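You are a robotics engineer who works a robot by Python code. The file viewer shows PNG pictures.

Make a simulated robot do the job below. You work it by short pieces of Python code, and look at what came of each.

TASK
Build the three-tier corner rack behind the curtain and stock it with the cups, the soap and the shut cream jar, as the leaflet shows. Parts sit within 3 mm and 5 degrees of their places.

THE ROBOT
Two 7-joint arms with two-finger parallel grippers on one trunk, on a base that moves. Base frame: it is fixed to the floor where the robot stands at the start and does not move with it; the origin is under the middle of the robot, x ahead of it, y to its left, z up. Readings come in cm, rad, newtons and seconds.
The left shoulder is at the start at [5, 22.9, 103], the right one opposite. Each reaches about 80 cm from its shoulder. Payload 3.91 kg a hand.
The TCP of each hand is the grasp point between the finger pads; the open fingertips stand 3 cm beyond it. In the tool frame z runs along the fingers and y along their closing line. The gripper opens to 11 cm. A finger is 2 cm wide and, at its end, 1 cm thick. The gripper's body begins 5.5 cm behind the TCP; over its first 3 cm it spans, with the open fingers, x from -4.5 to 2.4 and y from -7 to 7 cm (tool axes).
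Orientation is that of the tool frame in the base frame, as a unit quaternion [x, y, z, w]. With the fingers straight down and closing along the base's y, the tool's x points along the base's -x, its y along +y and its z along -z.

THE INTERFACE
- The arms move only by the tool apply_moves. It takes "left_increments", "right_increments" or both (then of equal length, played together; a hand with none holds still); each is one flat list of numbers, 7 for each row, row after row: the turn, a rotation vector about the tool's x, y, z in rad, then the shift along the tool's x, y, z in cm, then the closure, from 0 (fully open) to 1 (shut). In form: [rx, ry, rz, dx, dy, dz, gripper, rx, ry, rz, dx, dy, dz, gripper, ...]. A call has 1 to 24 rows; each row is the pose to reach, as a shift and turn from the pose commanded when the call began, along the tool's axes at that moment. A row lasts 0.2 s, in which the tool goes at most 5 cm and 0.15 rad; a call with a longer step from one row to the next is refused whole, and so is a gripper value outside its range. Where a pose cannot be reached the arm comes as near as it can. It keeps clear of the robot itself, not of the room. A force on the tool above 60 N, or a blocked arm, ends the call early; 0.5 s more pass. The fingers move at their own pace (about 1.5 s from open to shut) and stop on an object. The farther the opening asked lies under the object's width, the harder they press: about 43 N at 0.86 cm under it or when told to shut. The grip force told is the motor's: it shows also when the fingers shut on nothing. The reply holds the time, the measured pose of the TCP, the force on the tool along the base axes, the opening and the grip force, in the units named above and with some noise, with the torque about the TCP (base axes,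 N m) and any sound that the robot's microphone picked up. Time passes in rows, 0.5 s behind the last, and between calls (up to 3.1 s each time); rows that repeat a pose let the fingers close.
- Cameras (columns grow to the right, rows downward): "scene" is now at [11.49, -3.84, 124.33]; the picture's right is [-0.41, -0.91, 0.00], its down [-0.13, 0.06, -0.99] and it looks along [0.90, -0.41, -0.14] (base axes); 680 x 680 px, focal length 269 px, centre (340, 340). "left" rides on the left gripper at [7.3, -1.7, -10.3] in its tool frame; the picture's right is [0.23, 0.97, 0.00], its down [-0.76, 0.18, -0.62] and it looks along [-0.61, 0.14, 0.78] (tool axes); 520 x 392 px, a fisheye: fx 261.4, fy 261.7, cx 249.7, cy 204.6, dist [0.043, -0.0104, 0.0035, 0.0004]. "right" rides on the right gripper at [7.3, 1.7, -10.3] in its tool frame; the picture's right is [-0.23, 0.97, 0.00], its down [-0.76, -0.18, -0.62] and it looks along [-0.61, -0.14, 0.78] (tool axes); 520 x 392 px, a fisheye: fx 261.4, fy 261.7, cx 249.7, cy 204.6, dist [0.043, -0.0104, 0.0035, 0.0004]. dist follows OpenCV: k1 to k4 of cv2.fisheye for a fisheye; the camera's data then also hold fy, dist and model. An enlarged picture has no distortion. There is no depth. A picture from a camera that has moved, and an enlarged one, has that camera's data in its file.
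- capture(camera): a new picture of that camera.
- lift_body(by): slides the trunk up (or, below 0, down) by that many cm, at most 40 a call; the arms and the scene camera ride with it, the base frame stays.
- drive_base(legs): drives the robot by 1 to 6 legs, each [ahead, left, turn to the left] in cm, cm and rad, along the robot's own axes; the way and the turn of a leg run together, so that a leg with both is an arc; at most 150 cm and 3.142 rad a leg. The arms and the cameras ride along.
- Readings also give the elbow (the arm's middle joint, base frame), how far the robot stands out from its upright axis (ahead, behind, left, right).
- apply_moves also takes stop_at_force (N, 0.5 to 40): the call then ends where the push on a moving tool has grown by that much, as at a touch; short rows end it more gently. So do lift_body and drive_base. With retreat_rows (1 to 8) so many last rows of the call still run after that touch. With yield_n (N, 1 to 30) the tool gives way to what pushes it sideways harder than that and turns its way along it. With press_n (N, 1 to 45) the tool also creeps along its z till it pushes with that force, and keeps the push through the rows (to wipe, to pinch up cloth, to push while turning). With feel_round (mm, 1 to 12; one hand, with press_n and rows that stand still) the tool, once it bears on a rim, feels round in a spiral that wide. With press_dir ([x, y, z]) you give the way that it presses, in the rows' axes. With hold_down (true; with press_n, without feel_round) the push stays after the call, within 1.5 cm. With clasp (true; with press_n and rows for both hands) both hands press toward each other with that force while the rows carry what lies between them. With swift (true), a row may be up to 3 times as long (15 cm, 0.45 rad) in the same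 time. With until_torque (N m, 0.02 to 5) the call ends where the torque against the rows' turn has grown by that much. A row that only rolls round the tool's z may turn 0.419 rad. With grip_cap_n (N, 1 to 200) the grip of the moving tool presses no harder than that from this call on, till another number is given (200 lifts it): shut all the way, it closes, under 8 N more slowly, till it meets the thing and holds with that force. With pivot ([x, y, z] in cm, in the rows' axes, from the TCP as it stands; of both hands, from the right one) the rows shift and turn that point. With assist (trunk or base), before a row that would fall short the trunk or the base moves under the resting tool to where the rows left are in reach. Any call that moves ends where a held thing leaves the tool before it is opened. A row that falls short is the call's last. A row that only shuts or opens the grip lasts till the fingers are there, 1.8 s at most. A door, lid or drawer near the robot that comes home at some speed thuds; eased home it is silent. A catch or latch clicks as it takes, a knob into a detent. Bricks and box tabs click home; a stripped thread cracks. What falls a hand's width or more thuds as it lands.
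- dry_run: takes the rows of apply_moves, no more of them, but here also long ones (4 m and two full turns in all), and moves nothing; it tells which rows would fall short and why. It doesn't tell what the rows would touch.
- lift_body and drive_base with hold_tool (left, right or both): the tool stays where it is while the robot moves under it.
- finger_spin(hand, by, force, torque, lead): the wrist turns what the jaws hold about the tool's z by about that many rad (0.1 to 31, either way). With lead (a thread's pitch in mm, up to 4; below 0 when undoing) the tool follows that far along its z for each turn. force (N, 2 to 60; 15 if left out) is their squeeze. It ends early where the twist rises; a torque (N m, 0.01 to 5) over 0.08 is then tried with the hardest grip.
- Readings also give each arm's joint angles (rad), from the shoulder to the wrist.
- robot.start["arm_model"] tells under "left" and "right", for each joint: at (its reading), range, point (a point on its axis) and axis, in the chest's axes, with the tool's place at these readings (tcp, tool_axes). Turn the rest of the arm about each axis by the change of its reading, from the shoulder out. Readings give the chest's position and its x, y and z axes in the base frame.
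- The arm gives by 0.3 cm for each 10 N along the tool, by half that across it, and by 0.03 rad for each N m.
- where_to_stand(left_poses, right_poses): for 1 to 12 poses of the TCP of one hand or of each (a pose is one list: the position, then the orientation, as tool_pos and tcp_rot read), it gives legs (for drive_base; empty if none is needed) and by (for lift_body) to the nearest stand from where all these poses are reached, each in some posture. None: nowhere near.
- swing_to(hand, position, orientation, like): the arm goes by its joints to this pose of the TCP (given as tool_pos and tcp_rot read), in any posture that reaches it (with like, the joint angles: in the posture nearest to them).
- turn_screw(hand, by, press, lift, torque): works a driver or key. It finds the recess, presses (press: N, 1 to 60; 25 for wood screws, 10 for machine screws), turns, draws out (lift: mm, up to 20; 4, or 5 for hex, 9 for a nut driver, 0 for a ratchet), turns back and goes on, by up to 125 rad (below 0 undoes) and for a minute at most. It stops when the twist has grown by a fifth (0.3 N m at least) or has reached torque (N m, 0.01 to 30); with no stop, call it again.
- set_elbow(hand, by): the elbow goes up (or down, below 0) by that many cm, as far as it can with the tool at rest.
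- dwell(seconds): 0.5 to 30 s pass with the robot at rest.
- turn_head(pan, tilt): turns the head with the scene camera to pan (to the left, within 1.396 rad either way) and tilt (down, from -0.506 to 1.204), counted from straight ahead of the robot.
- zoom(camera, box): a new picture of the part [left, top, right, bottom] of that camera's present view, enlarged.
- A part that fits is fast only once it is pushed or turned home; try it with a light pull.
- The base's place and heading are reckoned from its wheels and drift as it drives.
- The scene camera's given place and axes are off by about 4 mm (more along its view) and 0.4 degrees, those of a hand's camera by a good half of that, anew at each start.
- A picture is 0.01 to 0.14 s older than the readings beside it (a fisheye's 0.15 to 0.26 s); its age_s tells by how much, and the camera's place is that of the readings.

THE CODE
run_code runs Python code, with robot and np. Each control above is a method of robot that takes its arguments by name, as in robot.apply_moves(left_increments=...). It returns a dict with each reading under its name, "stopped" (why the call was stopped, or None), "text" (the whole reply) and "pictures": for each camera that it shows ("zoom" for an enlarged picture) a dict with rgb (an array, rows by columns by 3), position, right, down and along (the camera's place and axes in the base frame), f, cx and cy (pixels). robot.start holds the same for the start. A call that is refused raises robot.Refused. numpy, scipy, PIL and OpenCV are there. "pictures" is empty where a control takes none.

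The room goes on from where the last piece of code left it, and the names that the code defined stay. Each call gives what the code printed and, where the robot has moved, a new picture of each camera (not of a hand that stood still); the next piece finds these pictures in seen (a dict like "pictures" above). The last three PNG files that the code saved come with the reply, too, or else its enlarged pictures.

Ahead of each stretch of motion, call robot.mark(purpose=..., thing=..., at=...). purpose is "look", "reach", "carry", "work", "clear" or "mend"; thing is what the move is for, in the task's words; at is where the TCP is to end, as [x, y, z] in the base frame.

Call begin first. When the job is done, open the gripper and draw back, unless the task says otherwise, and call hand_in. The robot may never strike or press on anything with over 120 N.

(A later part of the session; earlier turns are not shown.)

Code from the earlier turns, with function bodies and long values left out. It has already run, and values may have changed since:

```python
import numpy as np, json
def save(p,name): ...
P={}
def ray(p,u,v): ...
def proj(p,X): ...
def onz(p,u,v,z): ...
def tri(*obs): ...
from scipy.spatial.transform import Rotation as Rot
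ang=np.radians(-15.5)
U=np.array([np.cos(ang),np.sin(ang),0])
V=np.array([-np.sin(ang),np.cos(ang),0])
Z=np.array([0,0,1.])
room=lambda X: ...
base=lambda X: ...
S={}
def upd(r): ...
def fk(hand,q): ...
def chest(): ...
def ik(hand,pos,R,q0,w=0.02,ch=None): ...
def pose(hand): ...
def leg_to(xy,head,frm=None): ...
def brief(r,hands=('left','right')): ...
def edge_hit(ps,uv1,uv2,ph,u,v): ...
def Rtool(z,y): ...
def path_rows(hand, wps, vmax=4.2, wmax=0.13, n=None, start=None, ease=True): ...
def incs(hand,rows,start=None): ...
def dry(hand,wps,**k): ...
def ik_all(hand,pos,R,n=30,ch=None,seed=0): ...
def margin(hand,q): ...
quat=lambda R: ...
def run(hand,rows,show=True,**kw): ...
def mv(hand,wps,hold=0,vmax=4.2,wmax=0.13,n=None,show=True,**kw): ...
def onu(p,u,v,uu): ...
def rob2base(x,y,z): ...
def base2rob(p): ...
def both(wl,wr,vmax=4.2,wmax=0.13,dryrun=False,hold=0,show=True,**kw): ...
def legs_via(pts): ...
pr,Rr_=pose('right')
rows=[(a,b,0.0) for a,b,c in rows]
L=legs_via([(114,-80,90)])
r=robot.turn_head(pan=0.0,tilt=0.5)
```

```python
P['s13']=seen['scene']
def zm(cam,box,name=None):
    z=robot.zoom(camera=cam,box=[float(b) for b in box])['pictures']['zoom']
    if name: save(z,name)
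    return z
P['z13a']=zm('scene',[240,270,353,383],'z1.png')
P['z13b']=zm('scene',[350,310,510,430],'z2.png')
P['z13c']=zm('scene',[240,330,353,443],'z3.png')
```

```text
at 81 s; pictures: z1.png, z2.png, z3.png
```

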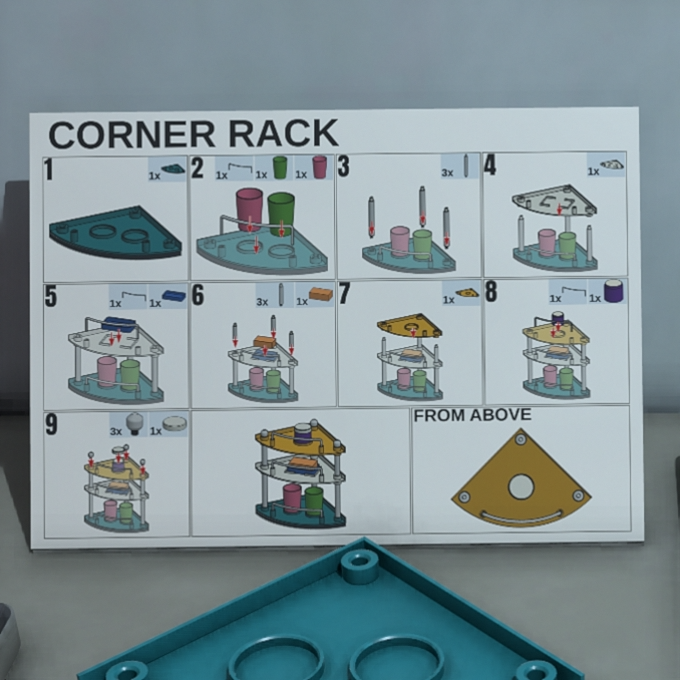

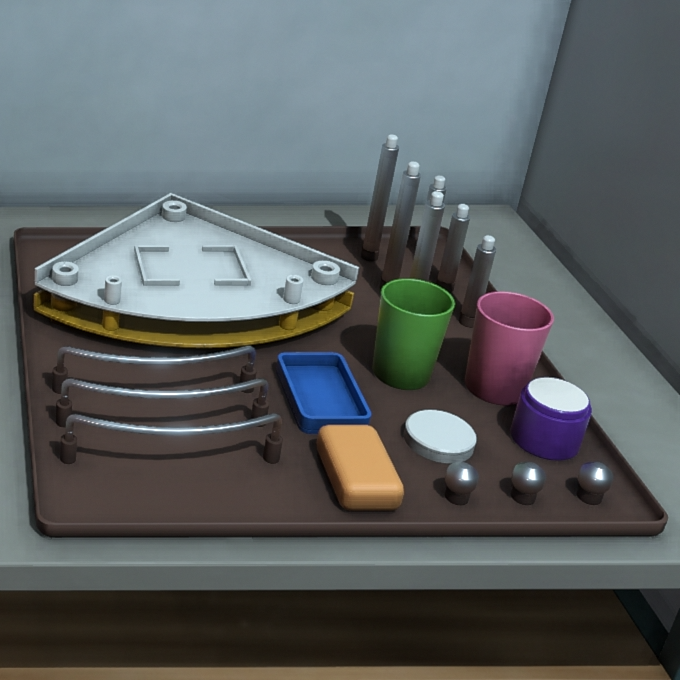

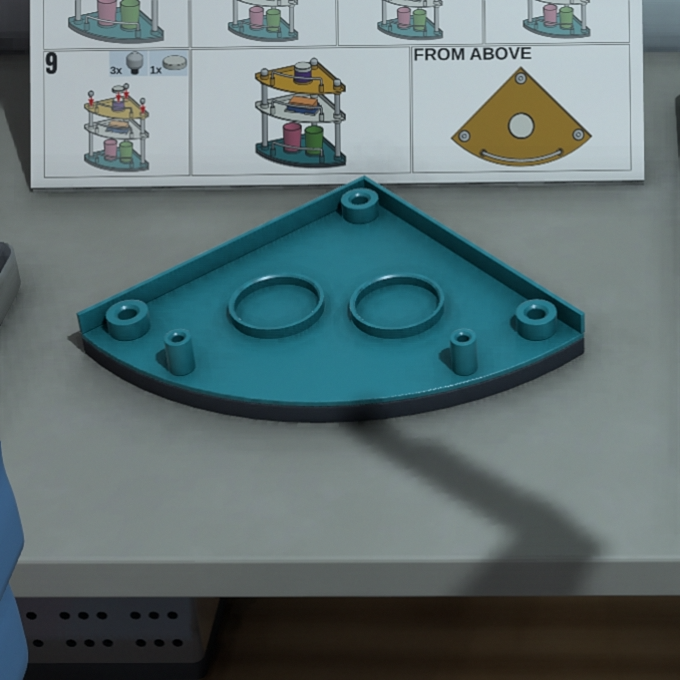

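```python
p=P['s13']
print('far wall',[room(onz(p,*uv,0)) for uv in [(480,545),(500,600),(530,678)]])
print('legs',[room(onz(p,*uv,0)) for uv in [(231,540),(472,540)]])
print('tiles',[room(onz(p,*uv,0)) for uv in [(256,573),(399,572),(263,537),(394,537)]])
print('FL corner',tri((P['s13'],172,421),(P['s12'],345,406),(P['s11'],264,409)), room(tri((P['s13'],172,421),(P['s12'],345,406),(P['s11'],264,409))[0]))
X,e=tri((P['s13'],545,421),(P['s11'],488,369));print('FR',room(X),e)
X,e=tri((P['s13'],300.5,359.5),(P['s12'],452,388));print('apex',room(X),e)
for zz in (76,78,80):
    print(zz,[room(onz(p,*uv,zz)) for uv in [(172,421),(545,421),(471,338),(359,416),(507,415),(353,345),(300,399),(253,387),(337,388)]])
X,e=tri((P['s13'],165,180),(P['s12'],384,235));print('shelf',room(X),e)
```

```text
far wall [array([179.95,  -6.48,   0.  ]), array([178.71, -25.36,   0.  ]), array([177.98, -44.81,   0.  ])]
legs [array([65.66, -1.49,  0.  ]), array([177.22,  -4.39,   0.  ])]
tiles [array([ 80.29, -14.2 ,   0.  ]), array([140.81, -15.43,   0.  ]), array([80.2 , -0.62,  0.  ]), array([141.36,  -2.22,   0.  ])]
FL corner (array([ 59.77, -22.25,  78.49]), [0.59, 0.66, 0.29]) [63.54 -5.47 78.49]
FR [181.14  -7.09  77.52] [0.25, 0.25]
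apex [100.06  28.    79.83] [0.33, 0.33]
76 [array([61.54, -2.22, 76.  ]), array([182.67,  -5.38,  76.  ]), array([184.49,  51.63,  76.  ]), array([122.46,  -1.57,  76.  ]), array([171.86,  -2.4 ,  76.  ]), array([123.73,  45.99,  76.  ]), array([101.99,   7.37,  76.  ]), array([83.34, 14.67, 76.  ]), array([115.4 ,  13.24,  76.  ])]
78 [array([63.17, -4.24, 78.  ]), array([180.57,  -7.29,  78.  ]), array([182.33,  47.95,  78.  ]), array([122.21,  -3.61,  78.  ]), array([170.1 ,  -4.41,  78.  ]), array([123.44,  42.49,  78.  ]), array([102.38,   5.06,  78.  ]), array([84.3 , 12.14, 78.  ]), array([115.37,  10.75,  78.  ])]
80 [array([64.79, -6.25, 80.  ]), array([178.47,  -9.21,  80.  ]), array([180.18,  44.28,  80.  ]), array([121.97,  -5.65,  80.  ]), array([168.33,  -6.42,  80.  ]), array([123.15,  38.99,  80.  ]), array([102.76,   2.74,  80.  ]), array([85.26,  9.6 , 80.  ]), array([115.34,   8.26,  80.  ])]
shelf [ 61.71  32.61 144.82] [0.21, 0.21]
at 81 s; pictures: none, as the robot has not moved
```

```python
def Rdown(az,tilt,roll=0.0):
    # tool points down, leaning toward room azimuth az (deg) by tilt (deg); roll=0: camera (x) on the far/top side
    a=np.radians(az);t=np.radians(tilt);f=np.cos(a)*U+np.sin(a)*V
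    z=np.sin(t)*f-np.cos(t)*Z; x=np.cos(t)*f+np.sin(t)*Z
    R=np.array([x,np.cross(z,x),z]).T
    return R@Rot.from_rotvec([0,0,np.radians(roll)]).as_matrix()
def swing_check(hand,q0,q1):
    c,C=chest();p0=fk(hand,q0)[0];p1=fk(hand,q1)[0];dev=0;umax=-1e9;umin=1e9;zmin=1e9
    for t in np.linspace(0,1,21):
        p,R,pts=fk(hand,q0+(q1-q0)*t)
        s=np.clip((p-p0)@(p1-p0)/((p1-p0)@(p1-p0)),0,1);dev=max(dev,np.linalg.norm(p-p0-s*(p1-p0)))
        us=[room(C@x+c)[0] for x in (p,pts[3],pts[5])];umax=max(umax,*us);umin=min(umin,*us);zmin=min(zmin,p[2])
    return round(dev,1),round(umin,1),round(umax,1),round(min(p0[2],p1[2])-zmin,1)
q0=np.array(S['right_joint angles'])
for tp in [(42,-28,118),(42,-35,118),(45,-22,120)]:
  for az,tilt in [(90,20),(110,35)]:
    for qi in ([1.0,0.6,-0.3,1.7,-1.4,1.3,-0.5],[1.5,0.8,-0.8,1.7,-1.2,1.2,-0.5],[1.0,0.6,-0.3,1.7,1.6,-1.3,2.5]):
        q,e=ik('right',rob2base(*tp),Rdown(az,tilt),np.array(qi),w=0.05)
        print(tp,az,tilt,q,round(e,2),swing_check('right',q0,q))
```

```text
(42, -28, 118) 90 20 [ 1.21  1.01 -0.65  2.12 -1.74  1.99  0.88] 0.0 (np.float64(20.6), np.float64(127.3), np.float64(168.1), np.float64(0.0))
(42, -28, 118) 90 20 [ 1.51  1.14 -1.03  2.12 -1.63  1.79  0.91] 0.0 (np.float64(20.3), np.float64(127.3), np.float64(168.2), np.float64(0.0))
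(42, -28, 118) 90 20 [ 0.46  0.06  0.17  2.38  0.09 -1.99  2.98] 12.48 (np.float64(36.9), np.float64(127.3), np.float64(169.6), np.float64(0.0))
(42, -28, 118) 110 35 [ 0.85  1.11 -0.29  2.25 -1.77  1.7   0.48] 0.0 (np.float64(17.2), np.float64(127.3), np.float64(168.2), np.float64(0.0))
(42, -28, 118) 110 35 [ 1.36  1.36 -0.93  2.25 -1.63  1.4   0.51] 0.0 (np.float64(17.2), np.float64(127.3), np.float64(168.2), np.float64(-0.0))
(42, -28, 118) 110 35 [ 0.51  0.48  0.27  2.28  0.92 -1.99  2.98] 6.62 (np.float64(37.4), np.float64(127.3), np.float64(170.8), np.float64(-0.0))
(42, -35, 118) 90 20 [ 1.01  1.14 -0.42  2.05 -1.75  1.97  0.65] 0.0 (np.float64(18.5), np.float64(127.3), np.float64(168.2), np.float64(-0.0))
(42, -35, 118) 90 20 [ 1.44  1.32 -0.97  2.05 -1.61  1.74  0.67] 0.0 (np.float64(18.4), np.float64(127.3), np.float64(168.2), np.float64(0.0))
(42, -35, 118) 90 20 [ 0.47  0.62  0.34  2.15  0.81 -1.99  2.98] 11.06 (np.float64(37.1), np.float64(127.3), np.float64(174.5), np.float64(0.0))
(42, -35, 118) 110 35 [ 0.54  1.15  0.08  2.14 -1.72  1.72  0.23] 0.0 (np.float64(15.8), np.float64(127.3), np.float64(168.2), np.float64(0.0))
(42, -35, 118) 110 35 [ 1.34  1.55 -0.95  2.14 -1.51  1.3   0.25] 0.0 (np.float64(16.0), np.float64(127.3), np.float64(168.2), np.float64(0.0))
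(42, -35, 118) 110 35 [ 0.51  0.72  0.35  2.13  1.14 -1.99  2.98] 4.29 (np.float64(37.1), np.float64(127.3), np.float64(173.5), np.float64(0.0))
(45, -22, 120) 90 20 [ 1.43  0.82 -0.87  1.99 -1.75  1.99  1.  ] 0.0 (np.float64(24.9), np.float64(127.3), np.float64(168.2), np.float64(0.3))
(45, -22, 120) 90 20 [ 1.62  0.9  -1.12  1.99 -1.65  1.83  1.02] 0.0 (np.float64(24.3), np.float64(127.3), np.float64(168.1), np.float64(0.1))
(45, -22, 120) 90 20 [ 0.71 -0.38  0.09  2.17 -0.62 -1.99  2.68] 10.7 (np.float64(41.5), np.float64(126.3), np.float64(170.8), np.float64(1.0))
(45, -22, 120) 110 35 [ 1.09  0.83 -0.49  2.16 -1.9   1.86  0.58] 0.0 (np.float64(22.3), np.float64(127.3), np.float64(168.2), np.float64(-0.0))
(45, -22, 120) 110 35 [ 1.46  1.07 -0.97  2.16 -1.73  1.54  0.66] 0.0 (np.float64(21.2), np.float64(127.3), np.float64(168.2), np.float64(0.0))
(45, -22, 120) 110 35 [ 0.64  0.24  0.09  2.25  0.61 -1.99  2.98] 7.74 (np.float64(39.9), np.float64(127.3), np.float64(170.4), np.float64(0.0))
at 81 s; pictures: none, as the robot has not moved
```

```python
def chest_at(u,v,hd,z):
    h=ang+np.radians(hd);p=base([u,v,z]);return p,Rot.from_rotvec([0,0,h]).as_matrix()
CAMT={'left':(np.array([7.3,-1.7,-10.3]),),'right':(np.array([7.3,1.7,-10.3]),)}
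def cam_in_tool(hand,pic,p,R):
    Rc=np.array([pic['right'],pic['down'],pic['along']]).T
    return R.T@(np.array(pic['position'])-p),R.T@Rc
for h in('left','right'):
    CAMT[h]=cam_in_tool(h,seen[h] if h in seen else P['l8'],*pose(h)) if h in seen else None
print(seen.keys())
for h in('left','right'):
    pic=robot.capture(camera=h)['pictures'][h]; CAMT[h]=cam_in_tool(h,pic,*pose(h)); print(h,CAMT[h])
def simcam(hand,p,R):
    t,Rc=CAMT[hand];M=R@Rc;d=dict(P['l0']);d.update(position=p+R@t,right=M[:,0],down=M[:,1],along=M[:,2]);return d
ch=chest_at(114,-36,88.5,123)
ql0=np.array(S['left_joint angles'])
for tp,az,tilt,roll in [((78,-10,100),75,65,-90),((78,-10,100),75,65,90),((80,-12,102),70,55,-90),((80,-12,102),70,55,90),((78,-8,102),50,70,0),((78,-8,100),55,85,0)]:
    R=Rdown(az,tilt,roll);p=base(tp);cm=simcam('left',p,R)
    print(tp,az,tilt,roll,'cam',room(cm['position']),[proj(cm,base(x)).round() for x in [(87,11,81),(100,25,81),(113,10,81),(87,11,106),(100,25,106),(113,10,106)]])
    for q in sorted(ik_all('left',p,R,n=10,ch=ch),key=lambda q:-margin('left',q))[:3]:
        print('    ',q,round(margin('left',q),2),'elbow',room(ch[1]@fk('left',q)[2][3]+ch[0]))
```

```text
dict_keys(['scene', 'right', 'left'])
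left (array([  7.31,  -1.69, -10.34]), array([[ 0.23, -0.76, -0.61],
       [ 0.97,  0.18,  0.14],
       [-0.  , -0.62,  0.78]]))
right (array([  7.39,   1.63, -10.21]), array([[-0.23, -0.76, -0.61],
       [ 0.97, -0.18, -0.14],
       [ 0.  , -0.62,  0.78]]))
(78, -10, 100) 75 65 -90 cam [ 68.33 -17.85 102.84] [array([194.,  88.]), array([234., 118.]), array([195., 201.]), array([359., 152.]), array([344., 164.]), array([302., 255.])]
     [ 0.25  2.06 -1.59  2.48 -1.5  -0.87  1.09] 0.03 elbow [ 62.88 -32.86 135.44]
     [ 0.76  2.11 -1.94  2.48  1.57  0.6  -2.06] 0.03 elbow [ 63.46 -40.15 132.91]
     [-0.94  0.14  0.87  2.48 -1.64  0.85  0.73] 0.03 elbow [ 84.88 -54.2  104.06]
(78, -10, 100) 75 65 90 cam [ 82.82 -20.25 105.9 ] [array([306.,  70.]), array([267.,   4.]), array([328., -84.]), array([119.,  46.]), array([127., -20.]), array([ 157., -148.])]
     [ 1.47  2.4  -2.3   2.48 -2.32 -0.08 -1.47] 0.03 elbow [ 68.71 -51.78 123.79]
     [ 0.67  2.1  -1.88  2.48 -1.56 -0.66 -2.06] 0.03 elbow [ 63.23 -38.75 133.54]
     [-0.16  2.09 -1.31  2.48 -1.46 -1.07 -2.03] 0.03 elbow [ 63.39 -26.92 136.33]
(80, -12, 102) 70 55 -90 cam [ 69.91 -18.37 106.55] [array([229.,  61.]), array([273.,  96.]), array([230., 176.]), array([389., 127.]), array([381., 147.]), array([331., 237.])]
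(80, -12, 102) 70 55 90 cam [ 84.3  -21.55 109.31] [array([268.,  86.]), array([223.,  26.]), array([276., -61.]), array([99., 85.]), array([91., 16.]), array([ 117., -109.])]
(78, -8, 102) 50 70 0 cam [ 72.07 -12.44 112.4 ] [array([198., 153.]), array([222.,  88.]), array([313., 118.]), array([220., -14.]), array([247., -36.]), array([369.,   7.])]
     [ 0.5   2.08 -1.57  2.25 -2.34 -0.73  0.25] 0.26 elbow [ 63.01 -36.03 134.68]
     [-0.27  2.18 -1.12  2.25 -1.96 -1.09 -0.05] 0.26 elbow [ 64.92 -24.45 138.39]
     [ 0.95  2.11 -1.84  2.25  0.46  0.59 -2.59] 0.26 elbow [ 63.31 -41.53 130.84]
(78, -8, 100) 55 85 0 cam [ 71.07 -14.95 108.18] [array([202., 191.]), array([228., 136.]), array([317., 167.]), array([233.,  18.]), array([257.,  15.]), array([368.,  53.])]
     [ 0.37  1.87 -1.64  2.14 -2.12 -1.08 -0.06] 0.38 elbow [ 60.97 -32.39 129.71]
     [-0.3   1.91 -1.12  2.14 -1.96 -1.28 -0.17] 0.38 elbow [ 61.54 -26.18 131.07]
     [-0.77  0.25  0.82  2.14 -1.03  1.09 -1.43] 0.38 elbow [ 81.73 -49.77 100.65]
at 81 s; pictures: none, as the robot has not moved
```

```python
ch=chest_at(116,-36,88.5,123)
ql0=np.array(S['left_joint angles'])
def vis(px): return 10<px[0]<510 and 10<px[1]<225
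pts_=[(87,11,81),(100,25,81),(113,10,81),(87,11,94),(100,25,94),(113,10,94),(87,11,105),(100,25,105),(113,10,105)]
res=[]
for tp in [(78,-4,98),(78,-4,106),(76,-2,92),(76,-8,92)]:
  for az in (45,65,85):
    for tilt in (30,50,70):
      for roll in (180,-135,-90,-45,0):
        R=Rdown(az,tilt,roll);p=base(tp);cm=simcam('left',p,R)
        nv=sum(vis(proj(cm,base(x))) for x in pts_)
        if nv<8: continue
        for qi in (ql0,np.array([0.2,0.3,0.0,2.0,-1.,1.,-1.5]),np.array([0.2,0.3,0.0,2.0,1.,-1.,1.5])):
            q,e=ik('left',p,R,qi,w=0.05,ch=ch)
            if e>0.2: continue
            pt=[room(ch[1]@x+ch[0]) for x in fk('left',q)[2]]
            res.append((min(pt[3][0],pt[5][0]),margin('left',q),tp,az,tilt,roll,nv,q,pt[3],room(cm['position'])))
for x in sorted([x for x in res if x[1]>0.12 and x[0]>66],key=lambda x:np.abs(x[7]-ql0).max())[:14]: print(round(x[0],1),round(x[1],2),*x[2:])
```

```text
68.8 0.16 (78, -4, 106) 65 70 0 9 [ 1.69  2.32 -2.06  2.35 -0.79  0.33 -1.22] [ 68.79 -49.3  119.77] [ 73.42  -9.83 116.4 ]
71.8 0.2 (78, -4, 98) 65 50 -45 9 [-0.41  0.27  0.86  2.31 -1.95  1.49  0.1 ] [ 83.32 -40.72  95.42] [ 69.97  -6.18 107.69]
69.8 0.41 (76, -2, 92) 65 50 -45 8 [-0.43  0.29  0.75  2.11 -1.97  1.32 -0.05] [ 82.79 -40.96  95.72] [ 67.97  -4.18 101.69]
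70.5 0.16 (78, -4, 106) 65 70 -45 9 [-0.52  0.31  0.99  2.35 -1.57  1.23  0.07] [ 81.79 -43.48  97.25] [ 68.7   -8.89 113.27]
70.4 0.16 (78, -4, 106) 65 70 0 9 [-0.52  0.31  0.99  2.35 -1.57  1.23 -0.72] [ 81.78 -43.49  97.26] [ 73.42  -9.83 116.4 ]
67.7 0.37 (78, -4, 98) 45 50 -90 9 [-0.53  0.56  0.8   2.14 -1.61  1.43  0.66] [ 75.37 -41.57 100.17] [ 66.47  -5.2  103.35]
71.3 0.15 (78, -4, 98) 45 30 -90 8 [-0.26  0.54  0.7   2.22 -1.96  1.86  0.84] [ 76.12 -35.07  97.5 ] [ 68.14  -3.52 106.11]
70.5 0.16 (78, -4, 106) 65 70 -90 8 [-0.52  0.31  0.99  2.36 -1.57  1.23  0.85] [ 81.8  -43.47  97.24] [ 67.03 -10.24 107.95]
67.7 0.29 (78, -4, 106) 45 50 -90 9 [-0.45  0.67  0.94  2.23 -1.49  1.56  0.88] [ 72.41 -38.88 101.57] [ 66.47  -5.2  111.35]
69.8 0.32 (76, -8, 92) 65 50 -45 9 [-0.62  0.22  0.86  2.19 -1.84  1.29 -0.15] [ 84.68 -46.56  97.88] [ 67.97 -10.18 101.69]
70.5 0.31 (78, -4, 98) 65 70 -45 9 [-0.65  0.27  0.81  2.21 -1.53  1.01 -0.22] [ 83.01 -46.88  98.73] [ 68.7   -8.89 105.27]
70.5 0.31 (78, -4, 98) 65 70 -90 8 [-0.68  0.3   0.8   2.21 -1.51  0.98  0.56] [ 82.33 -47.32  99.33] [ 67.03 -10.24  99.95]
68.5 0.46 (76, -2, 92) 65 70 -45 9 [-0.69  0.43  0.63  1.98 -1.35  0.8  -0.45] [ 78.69 -46.36 100.67] [66.7  -6.89 99.27]
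68.5 0.54 (76, -2, 92) 65 70 180 8 [-0.45  0.17  0.8   1.98  1.54 -1.15 -1.2 ] [ 86.26 -42.17  95.11] [ 72.37 -13.78  88.67]
at 81 s; pictures: none, as the robot has not moved
```

```python
hd_now=np.degrees(S['robot x, y, heading'][2]-ang); print(hd_now)
fl=lambda a:[float(x) for x in a]
pR=rob2base(42,-29,118);RR=Rdown(110,35)
qR,e=ik('right',pR,RR,np.array([0.85,1.05,-0.3,2.2,-1.77,1.7,0.48]),w=0.05);print(qR,e,swing_check('right',np.array(S['right_joint angles']),qR))
pL=rob2base(34,39,96);RL=Rdown(65,65,-45)
qL,e=ik('left',pL,RL,np.array([-0.6,0.35,0.7,2.1,-1.5,0.95,-0.3]),w=0.05);print(qL,e,swing_check('left',ql0,qL))
for t in np.linspace(0,1,6):
    c,C=chest();p,R,pts=fk('left',ql0+(qL-ql0)*t); print(room(C@p+c),room(C@pts[3]+c))
robot.mark(purpose="reach", thing="rail", at=fl(pR))
r=robot.swing_to(hand='right',position=fl(pR),orientation=quat(RR),like=fl(qR)); brief(r,['right'])
```

```text
88.26563998161456
[ 0.8   1.13 -0.24  2.23 -1.75  1.69  0.44] 3.7051104150928985e-05 (np.float64(16.9), np.float64(127.3), np.float64(168.2), np.float64(0.0))
[-0.61  0.4   0.69  2.14 -1.66  0.95 -0.11] 8.45886844465446e-05 (np.float64(12.4), np.float64(68.6), np.float64(110.1), np.float64(0.0))
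[ 98.06 -47.52 119.76] [ 69.4  -55.03 133.73]
[106.24 -47.42 117.46] [ 71.48 -50.36 123.47]
[110.05 -45.67 117.75] [ 73.26 -51.9  111.22]
[106.28 -40.39 115.81] [ 74.77 -60.23 100.79]
[ 94.02 -37.12 107.01] [ 76.13 -73.7   95.94]
[ 75.84 -44.71  96.  ] [ 77.6  -88.57  99.13]
t 83.4 stopped: None | base [88.31, -107.38, 1.27] chest z 123.34
  right pos [128.42, -75.88, 118.11] room [144.03 -38.8  118.11] q [0.646, 0.703, 0.202, -0.221] F [0.0, -0.6, -0.5] T [-0.02, -0.02, -0.01] w 10.98 gf 0.1 
     j [0.942, 1.274, -0.459, 2.232, -1.682, 1.532, 0.456] elbow [166.81 -67.22 118.66]
at 83 s; pictures: scene, right
```

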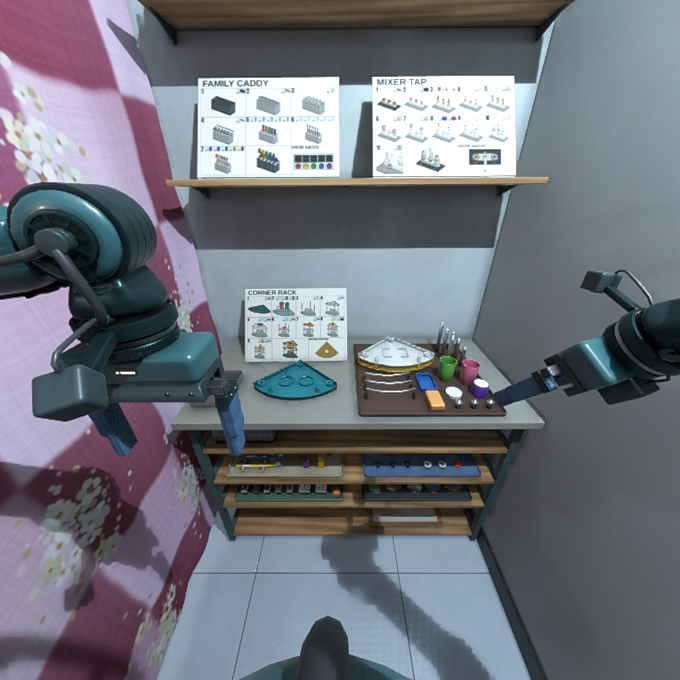

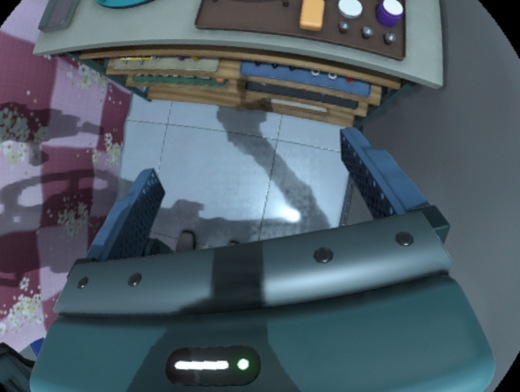

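```python
P['r14']=seen['right']
print('wheel?',base2rob(onz(P['r14'],187,235,8)),base2rob(onz(P['r14'],235,241,8)))
robot.mark(purpose="clear", thing="corner rack", at=fl(pL))
r=robot.swing_to(hand='left',position=fl(pL),orientation=quat(RL),like=fl(qL)); brief(r,['left'])
print(S['stands out'])
z=zm('right',[120,190,280,290],'z1.png')
```

```text
wheel? [ 8.47 11.84  8.  ] [ 11.25 -12.85   8.  ]
t 88.9 stopped: None | base [88.31, -107.38, 1.27] chest z 122.99
  left pos [61.23, -63.25, 95.96] room [ 75.91 -44.59  95.96] q [0.574, 0.618, 0.537, -0.021] F [0.6, -0.4, -1.2] T [-0.02, 0.0, 0.0] w 10.98 gf 0.0 
     j [-0.613, 0.415, 0.689, 2.142, -1.651, 0.935, -0.106] elbow [ 77.4  -88.88  99.29]
[46.5, 29.5, 51.8, 59.4]
at 89 s; pictures: scene, left, z1.png
```

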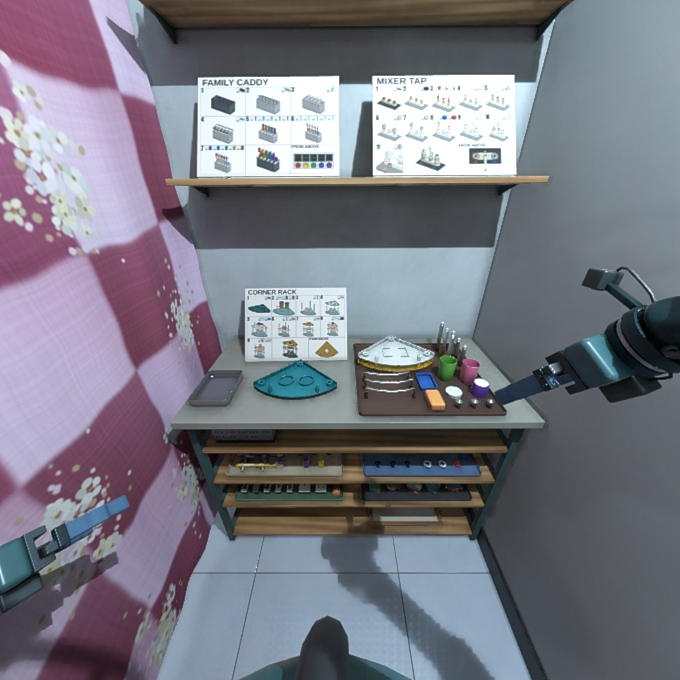

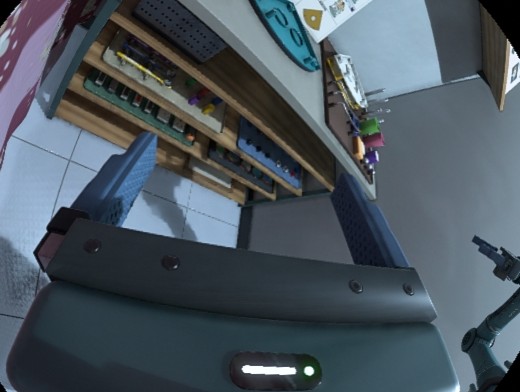

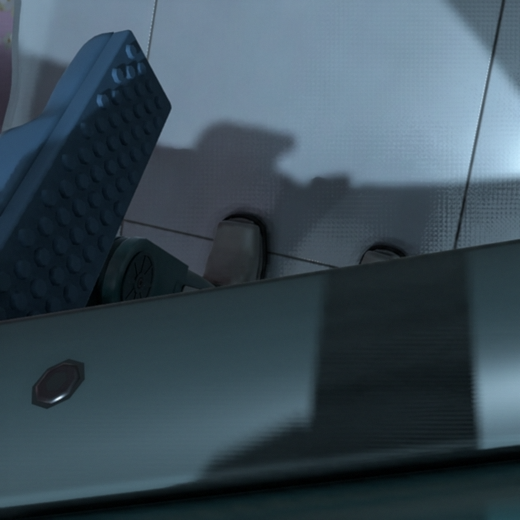

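```python
P['l15']=seen['left']
robot.mark(purpose="reach", thing="corner rack", at=fl(base([144,8,118])))
L=legs_via([(114.5,-33,88.5)]);print(L)
r=robot.drive_base(legs=L);brief(r)
r=robot.turn_head(pan=-0.1,tilt=0.85); upd(r)
```

```text
[[46.87609630066518, 0.6174151493251673, 0.0040903539558607704]]
t 92.1 stopped: None | base [101.98, -61.76, 1.285] chest z 123.0
  left pos [74.17, -17.95, 95.93] room [76.27  2.52 95.93] q [0.571, 0.621, 0.537, -0.023] F [0.4, -0.2, -0.3] T [-0.02, -0.02, 0.01] w 10.98 gf 0.0 
     j [-0.611, 0.415, 0.689, 2.14, -1.649, 0.937, -0.108] elbow [ 78.17 -41.51  99.36]
  right pos [141.59, -29.88, 117.98] room [144.43   9.05 117.98] q [0.643, 0.704, 0.202, -0.222] F [-0.5, 1.5, 0.4] T [-0.02, 0.0, 0.02] w 10.98 gf 0.0 
     j [0.97, 1.281, -0.483, 2.231, -1.674, 1.527, 0.461] elbow [167.07 -19.21 118.84]
at 93 s; pictures: scene, right, left
```

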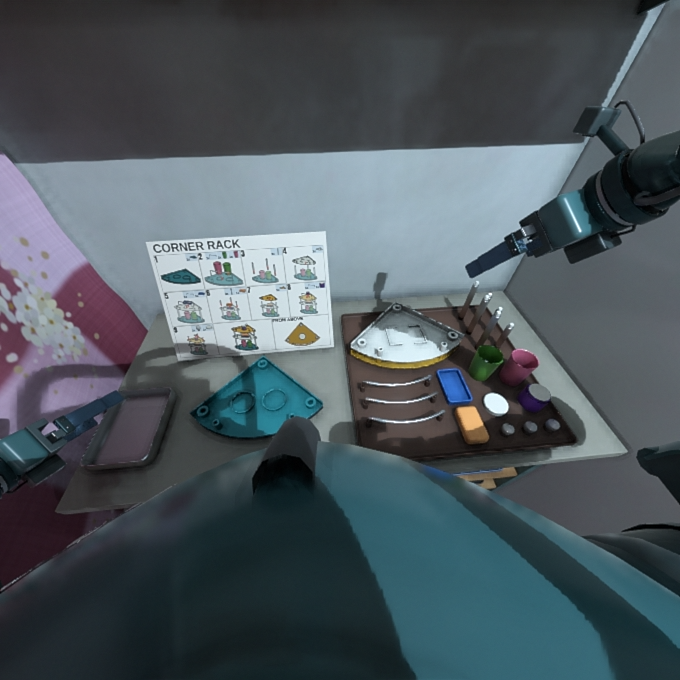

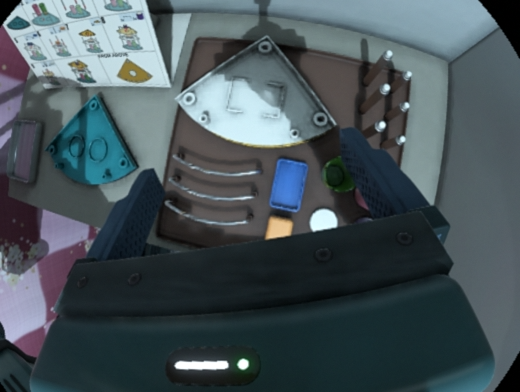

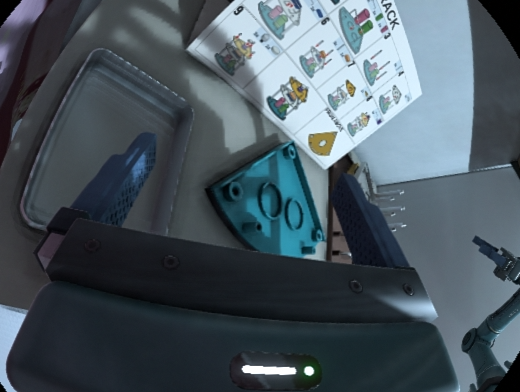

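```python
P['s16']=seen['scene'];P['r16']=seen['right'];P['l16']=seen['left']
zm('scene',[145,228,250,333],'z1.png');zm('scene',[235,228,340,333],'z2.png');zm('scene',[170,290,280,400],'z3.png')
```

```text
at 93 s; pictures: z1.png, z2.png, z3.png
```

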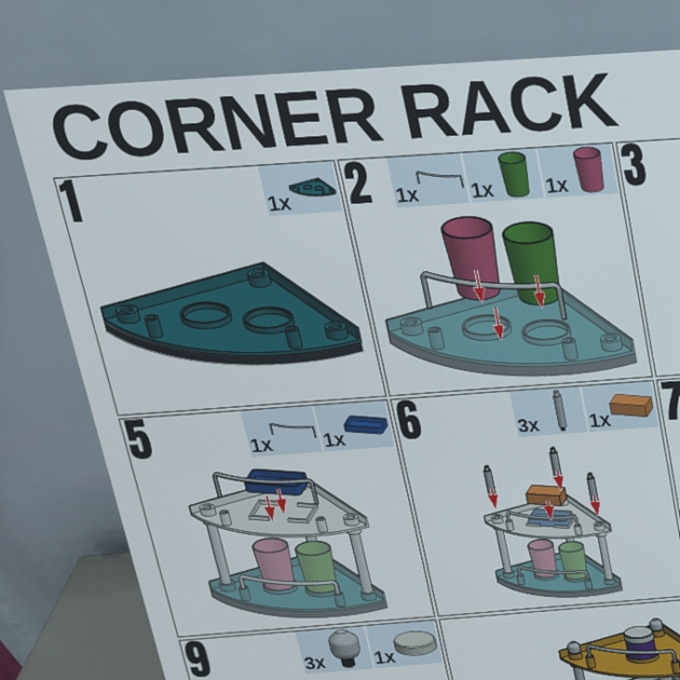

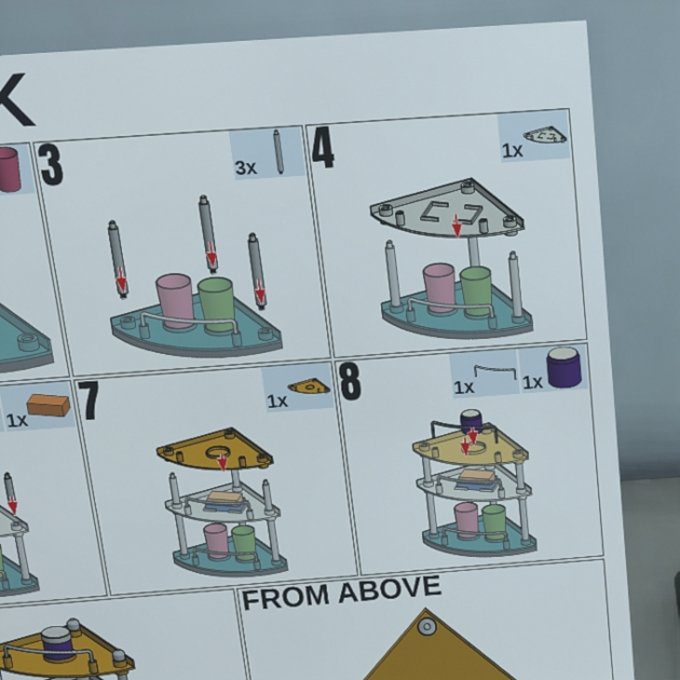

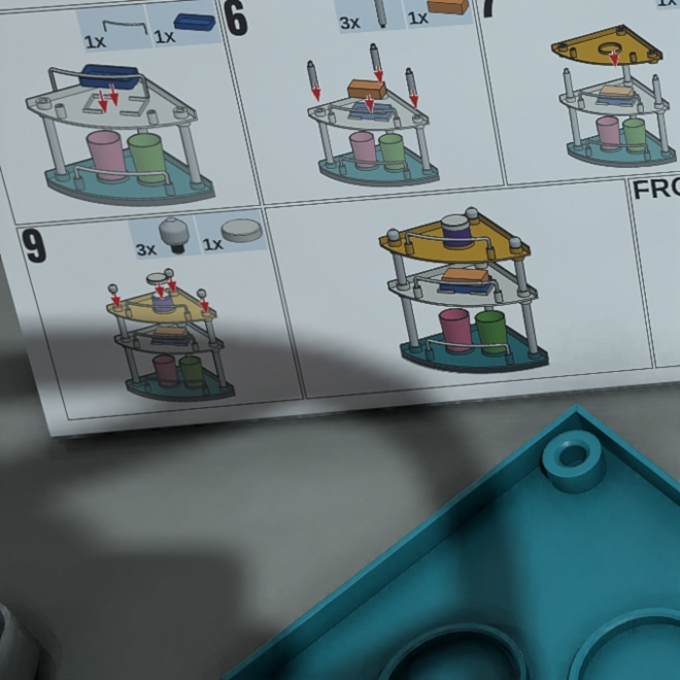

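```python
P['z16a']=zm('scene',[345,285,470,410],'z1.png');P['z16b']=zm('scene',[445,270,565,390],'z2.png');P['z16c']=zm('scene',[435,340,575,480],'z3.png')
```

```text
at 93 s; pictures: z1.png, z2.png, z3.png
```

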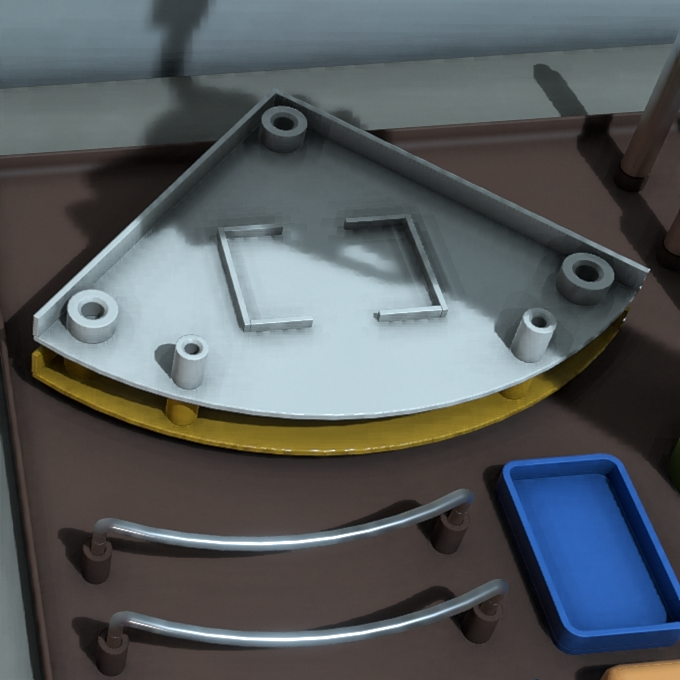

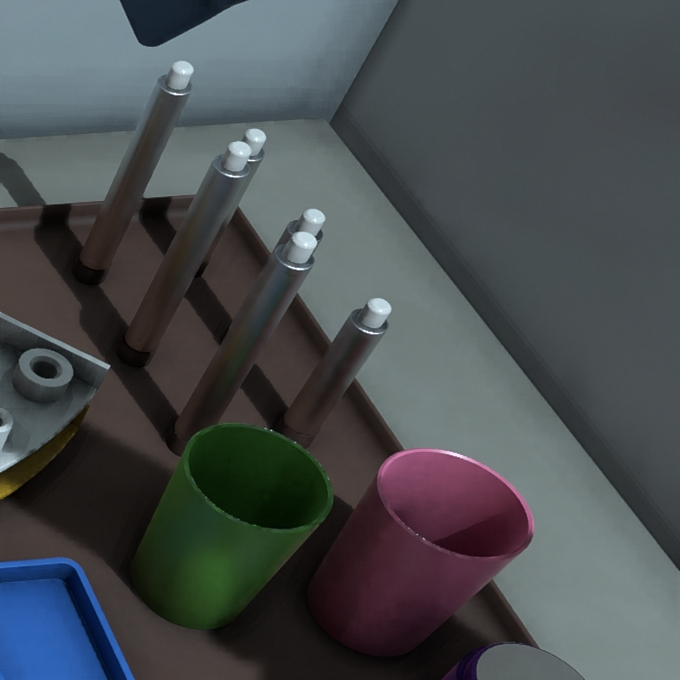

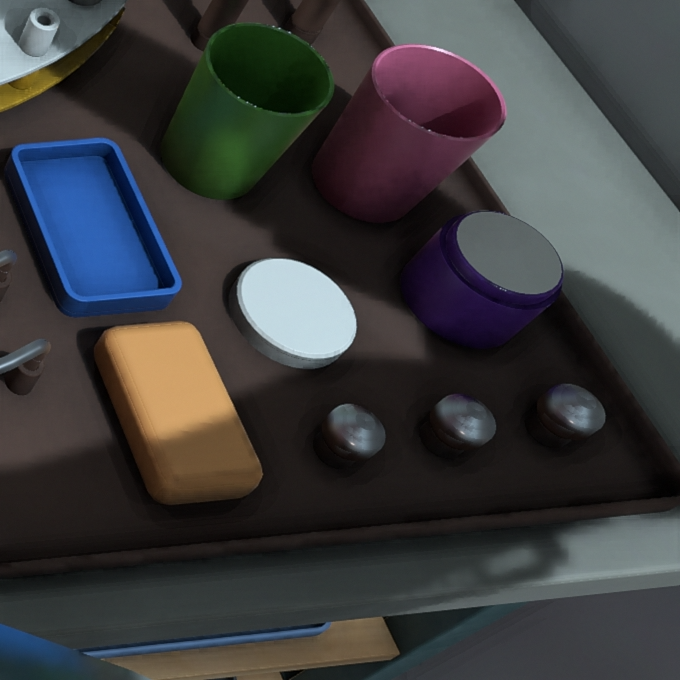

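```python
P['zb_s']=zm('scene',[187,330,327,470],'z1.png');P['zb_r']=zm('right',[40,88,145,193],'z2.png');P['zb_l']=zm('left',[200,135,335,270],'z3.png')
print({k:v for k,v in P['zb_r'].items() if k!='rgb'},P['zb_r']['rgb'].shape)
print({k:v for k,v in P['zb_s'].items() if k!='rgb'})
```

```text
{'position': array([143.32, -29.67, 130.74]), 'right': array([ 0.99, -0.1 , -0.13]), 'down': array([-0.09, -0.99,  0.08]), 'along': array([-0.14, -0.06, -0.99]), 'f': 786.4, 'cx': 850.6, 'cy': 514.3, 'age_s': 0.207} (520, 520, 3)
{'position': array([105.86, -51.71, 137.92]), 'right': array([ 0.93, -0.38,  0.  ]), 'down': array([-0.28, -0.7 , -0.66]), 'along': array([ 0.25,  0.61, -0.75]), 'f': 1306.6, 'cx': 743.1, 'cy': 48.6, 'age_s': 0.114}
at 93 s; pictures: z1.png, z2.png, z3.png
```

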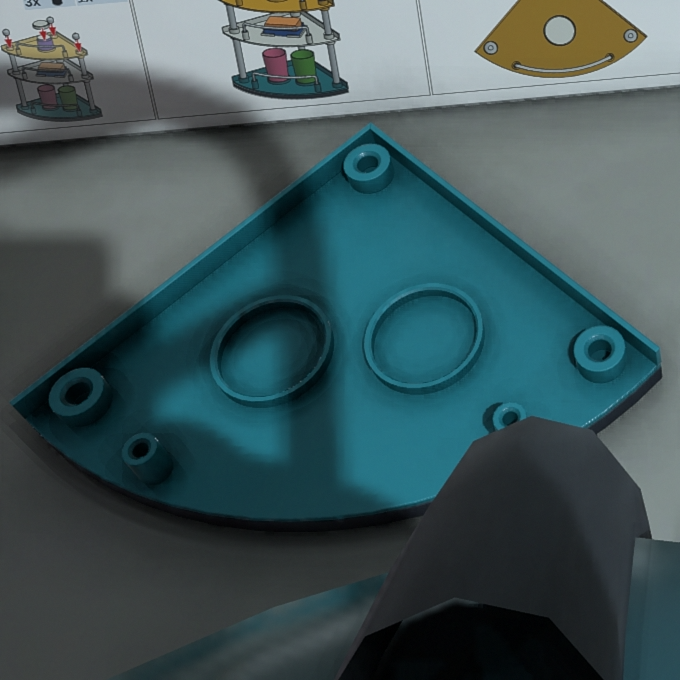

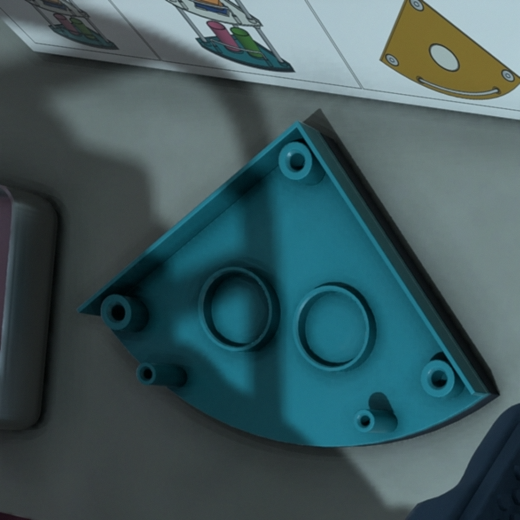

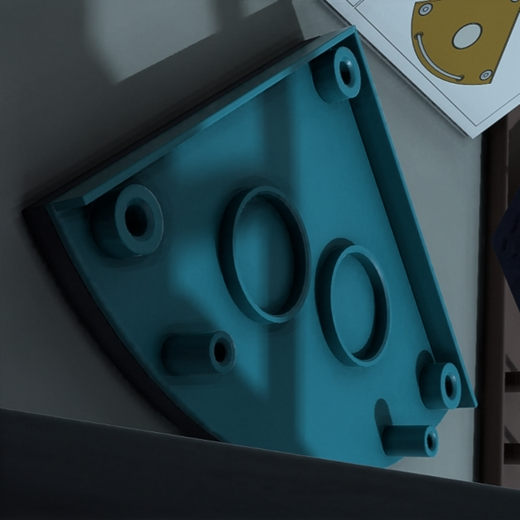

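```python
P['zt_r']=zm('right',[170,10,345,185],'z1.png');P['zp_r']=zm('right',[335,45,440,150],'z2.png');P['zr_r']=zm('right',[160,135,275,250],'z3.png')
```

```text
at 93 s; pictures: z1.png, z2.png, z3.png
```

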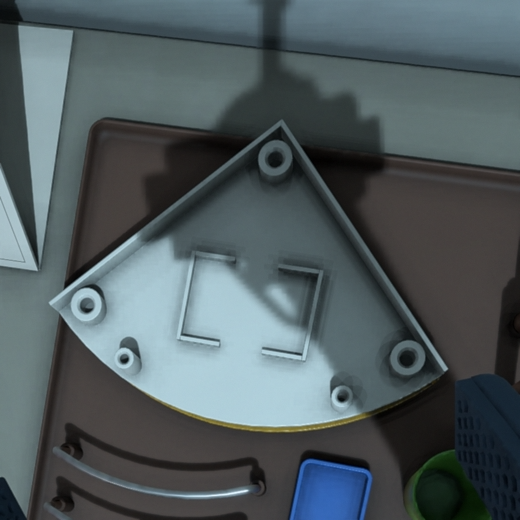

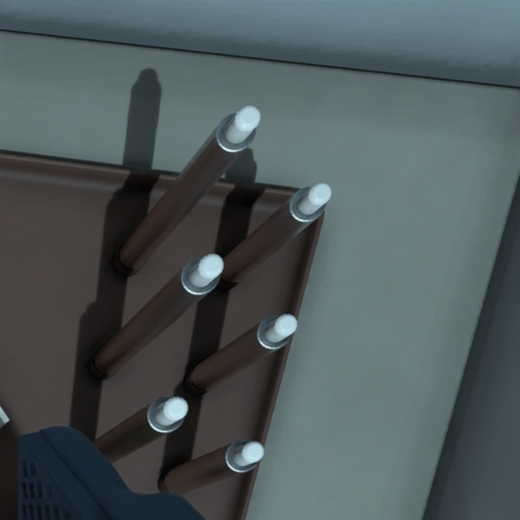

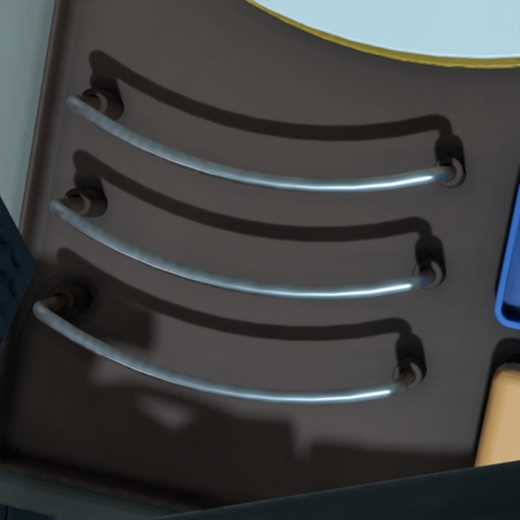

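```python
CAL={'scene':np.zeros(6),'left':np.zeros(6),'right':np.zeros(6)}
def tag(name,cam): P[name]['cam']=cam
for n in ['zb_s','z16a','z16b','z16c','s16']: tag(n,'scene')
for n in ['zb_r','zt_r','zp_r','zr_r','r16']: tag(n,'right')
for n in ['zb_l','l16']: tag(n,'left')
def zm(cam,box,name=None,key=None):
    z=robot.zoom(camera=cam,box=[float(b) for b in box])['pictures']['zoom']; z['cam']=cam; z['S']=dict(S)
    if name: save(z,name)
    if key: P[key]=z
    return z
def cor(p,cal=None):
    c=(cal or CAL)[p['cam']]
    M=np.array([p['right'],p['down'],p['along']],float).T
    uu,_,vt=np.linalg.svd(M);M=uu@vt
    M2=M@Rot.from_rotvec(c[3:]).as_matrix()
    d={k:v for k,v in p.items() if k in('f','fy','cx','cy','dist','cam','rgb')}
    d.update(position=np.array(p['position'])+M@c[:3],right=M2[:,0],down=M2[:,1],along=M2[:,2]);return d
print(P['zb_r']['right'].tolist(),P['r16']['right'].tolist(),P['zb_l']['right'].tolist(),P['l16']['right'].tolist())
OBS={
'B_rear':[('zb_s',366,163),('zb_r',295,160),('zb_l',346,74)],
'B_left':[('zb_s',77,391),('zb_r',117,313),('zb_l',139,219)],
'B_right':[('zb_s',599,347),('zb_r',437,378),('zb_l',450,386)],
'B_rl':[('zb_s',140,450),('zb_r',146,374),('zb_l',221,353)],
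'B_rr':[('zb_s',509,415),('zb_r',365,421),('zb_l',431,441)],
'B_cl':[('zb_s',271,350),('zb_r',234,309),('zb_l',271,253)],
'B_cr':[('zb_s',424,336),('zb_r',331,328),('zb_l',360,303)],
'B_apex':[('zb_s',371,124),('zb_r',300,122),('zb_l',354,26)],
'W_rear':[('z16a',284,123),('zt_r',275,158)],'W_left':[('z16a',92,310),('zt_r',87,304)],'W_right':[('z16a',588,272),('zt_r',407,356)],
'W_rl':[('z16a',191,348),('zt_r',124,358)],'W_rr':[('z16a',539,321),('zt_r',342,397)],'W_apex':[('z16a',278,90),('zt_r',282,120)],
'W_fTL':[('z16a',218,227),('zt_r',192,251)],'W_fTR':[('z16a',410,215),('zt_r',324,269)],'W_fBL':[('z16a',245,325),('zt_r',178,339)],'W_fBR':[('z16a',447,310),('zt_r',306,360)],
'L3':[('z16b',182,68),('zp_r',248,118)],'L2':[('z16b',239,149),('zp_r',211,266)],'L1':[('z16b',303,240),('zp_r',175,408)],
'S3':[('z16b',255,136),('zp_r',320,194)],'S2':[('z16b',314,216),('zp_r',286,325)],'S1':[('z16b',379,306),('zp_r',252,452)],
}
X={}
for k,o in OBS.items():
    x,e=tri(*[(cor(P[n]),u,v) for n,u,v in o]);X[k]=x;print(k,room(x),e)
```

```text
[0.9864, -0.0988, -0.1311] [0.9864, -0.0988, -0.1311] [0.6361, -0.0678, 0.7686] [0.6361, -0.0678, 0.7686]
B_rear [100.88  20.96  82.94] [0.15, 0.43, 0.34]
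B_left [88.64  9.37 82.98] [0.25, 0.35, 0.27]
B_right [112.44   8.73  82.98] [0.19, 0.26, 0.3]
B_rl [92.42  5.65 83.98] [0.27, 0.38, 0.28]
B_rr [108.44   5.27  83.97] [0.19, 0.19, 0.28]
B_cl [96.95 10.9  82.4 ] [0.28, 0.42, 0.23]
B_cr [104.12  10.78  82.37] [0.23, 0.33, 0.2]
B_apex [101.02  23.43  83.09] [0.12, 0.33, 0.25]
W_rear [138.77  34.15  86.2 ] [0.11, 0.11]
W_left [126.52  22.55  86.1 ] [0.12, 0.12]
W_right [150.37  21.92  86.36] [0.12, 0.12]
W_rl [130.34  18.84  87.19] [0.08, 0.08]
W_rr [146.36  18.37  87.36] [0.02, 0.02]
W_apex [138.92  36.39  86.61] [0.17, 0.17]
W_fTL [133.74  27.41  85.79] [0.07, 0.07]
W_fTR [143.53  27.32  85.62] [0.12, 0.12]
W_fBL [133.64  21.15  85.58] [0.04, 0.04]
W_fBR [143.34  20.93  85.6 ] [0.04, 0.04]
L3 [158.97  32.77  94.3 ] [0.02, 0.02]
L2 [158.79  26.79  94.33] [0.02, 0.02]
L1 [158.61  20.85  94.35] [0.0, 0.0]
S3 [164.33  32.5   89.97] [0.0, 0.0]
S2 [164.15  26.54  90.05] [0.02, 0.02]
S1 [163.96  20.6   90.08] [0.04, 0.04]
at 93 s; pictures: none, as the robot has not moved
```

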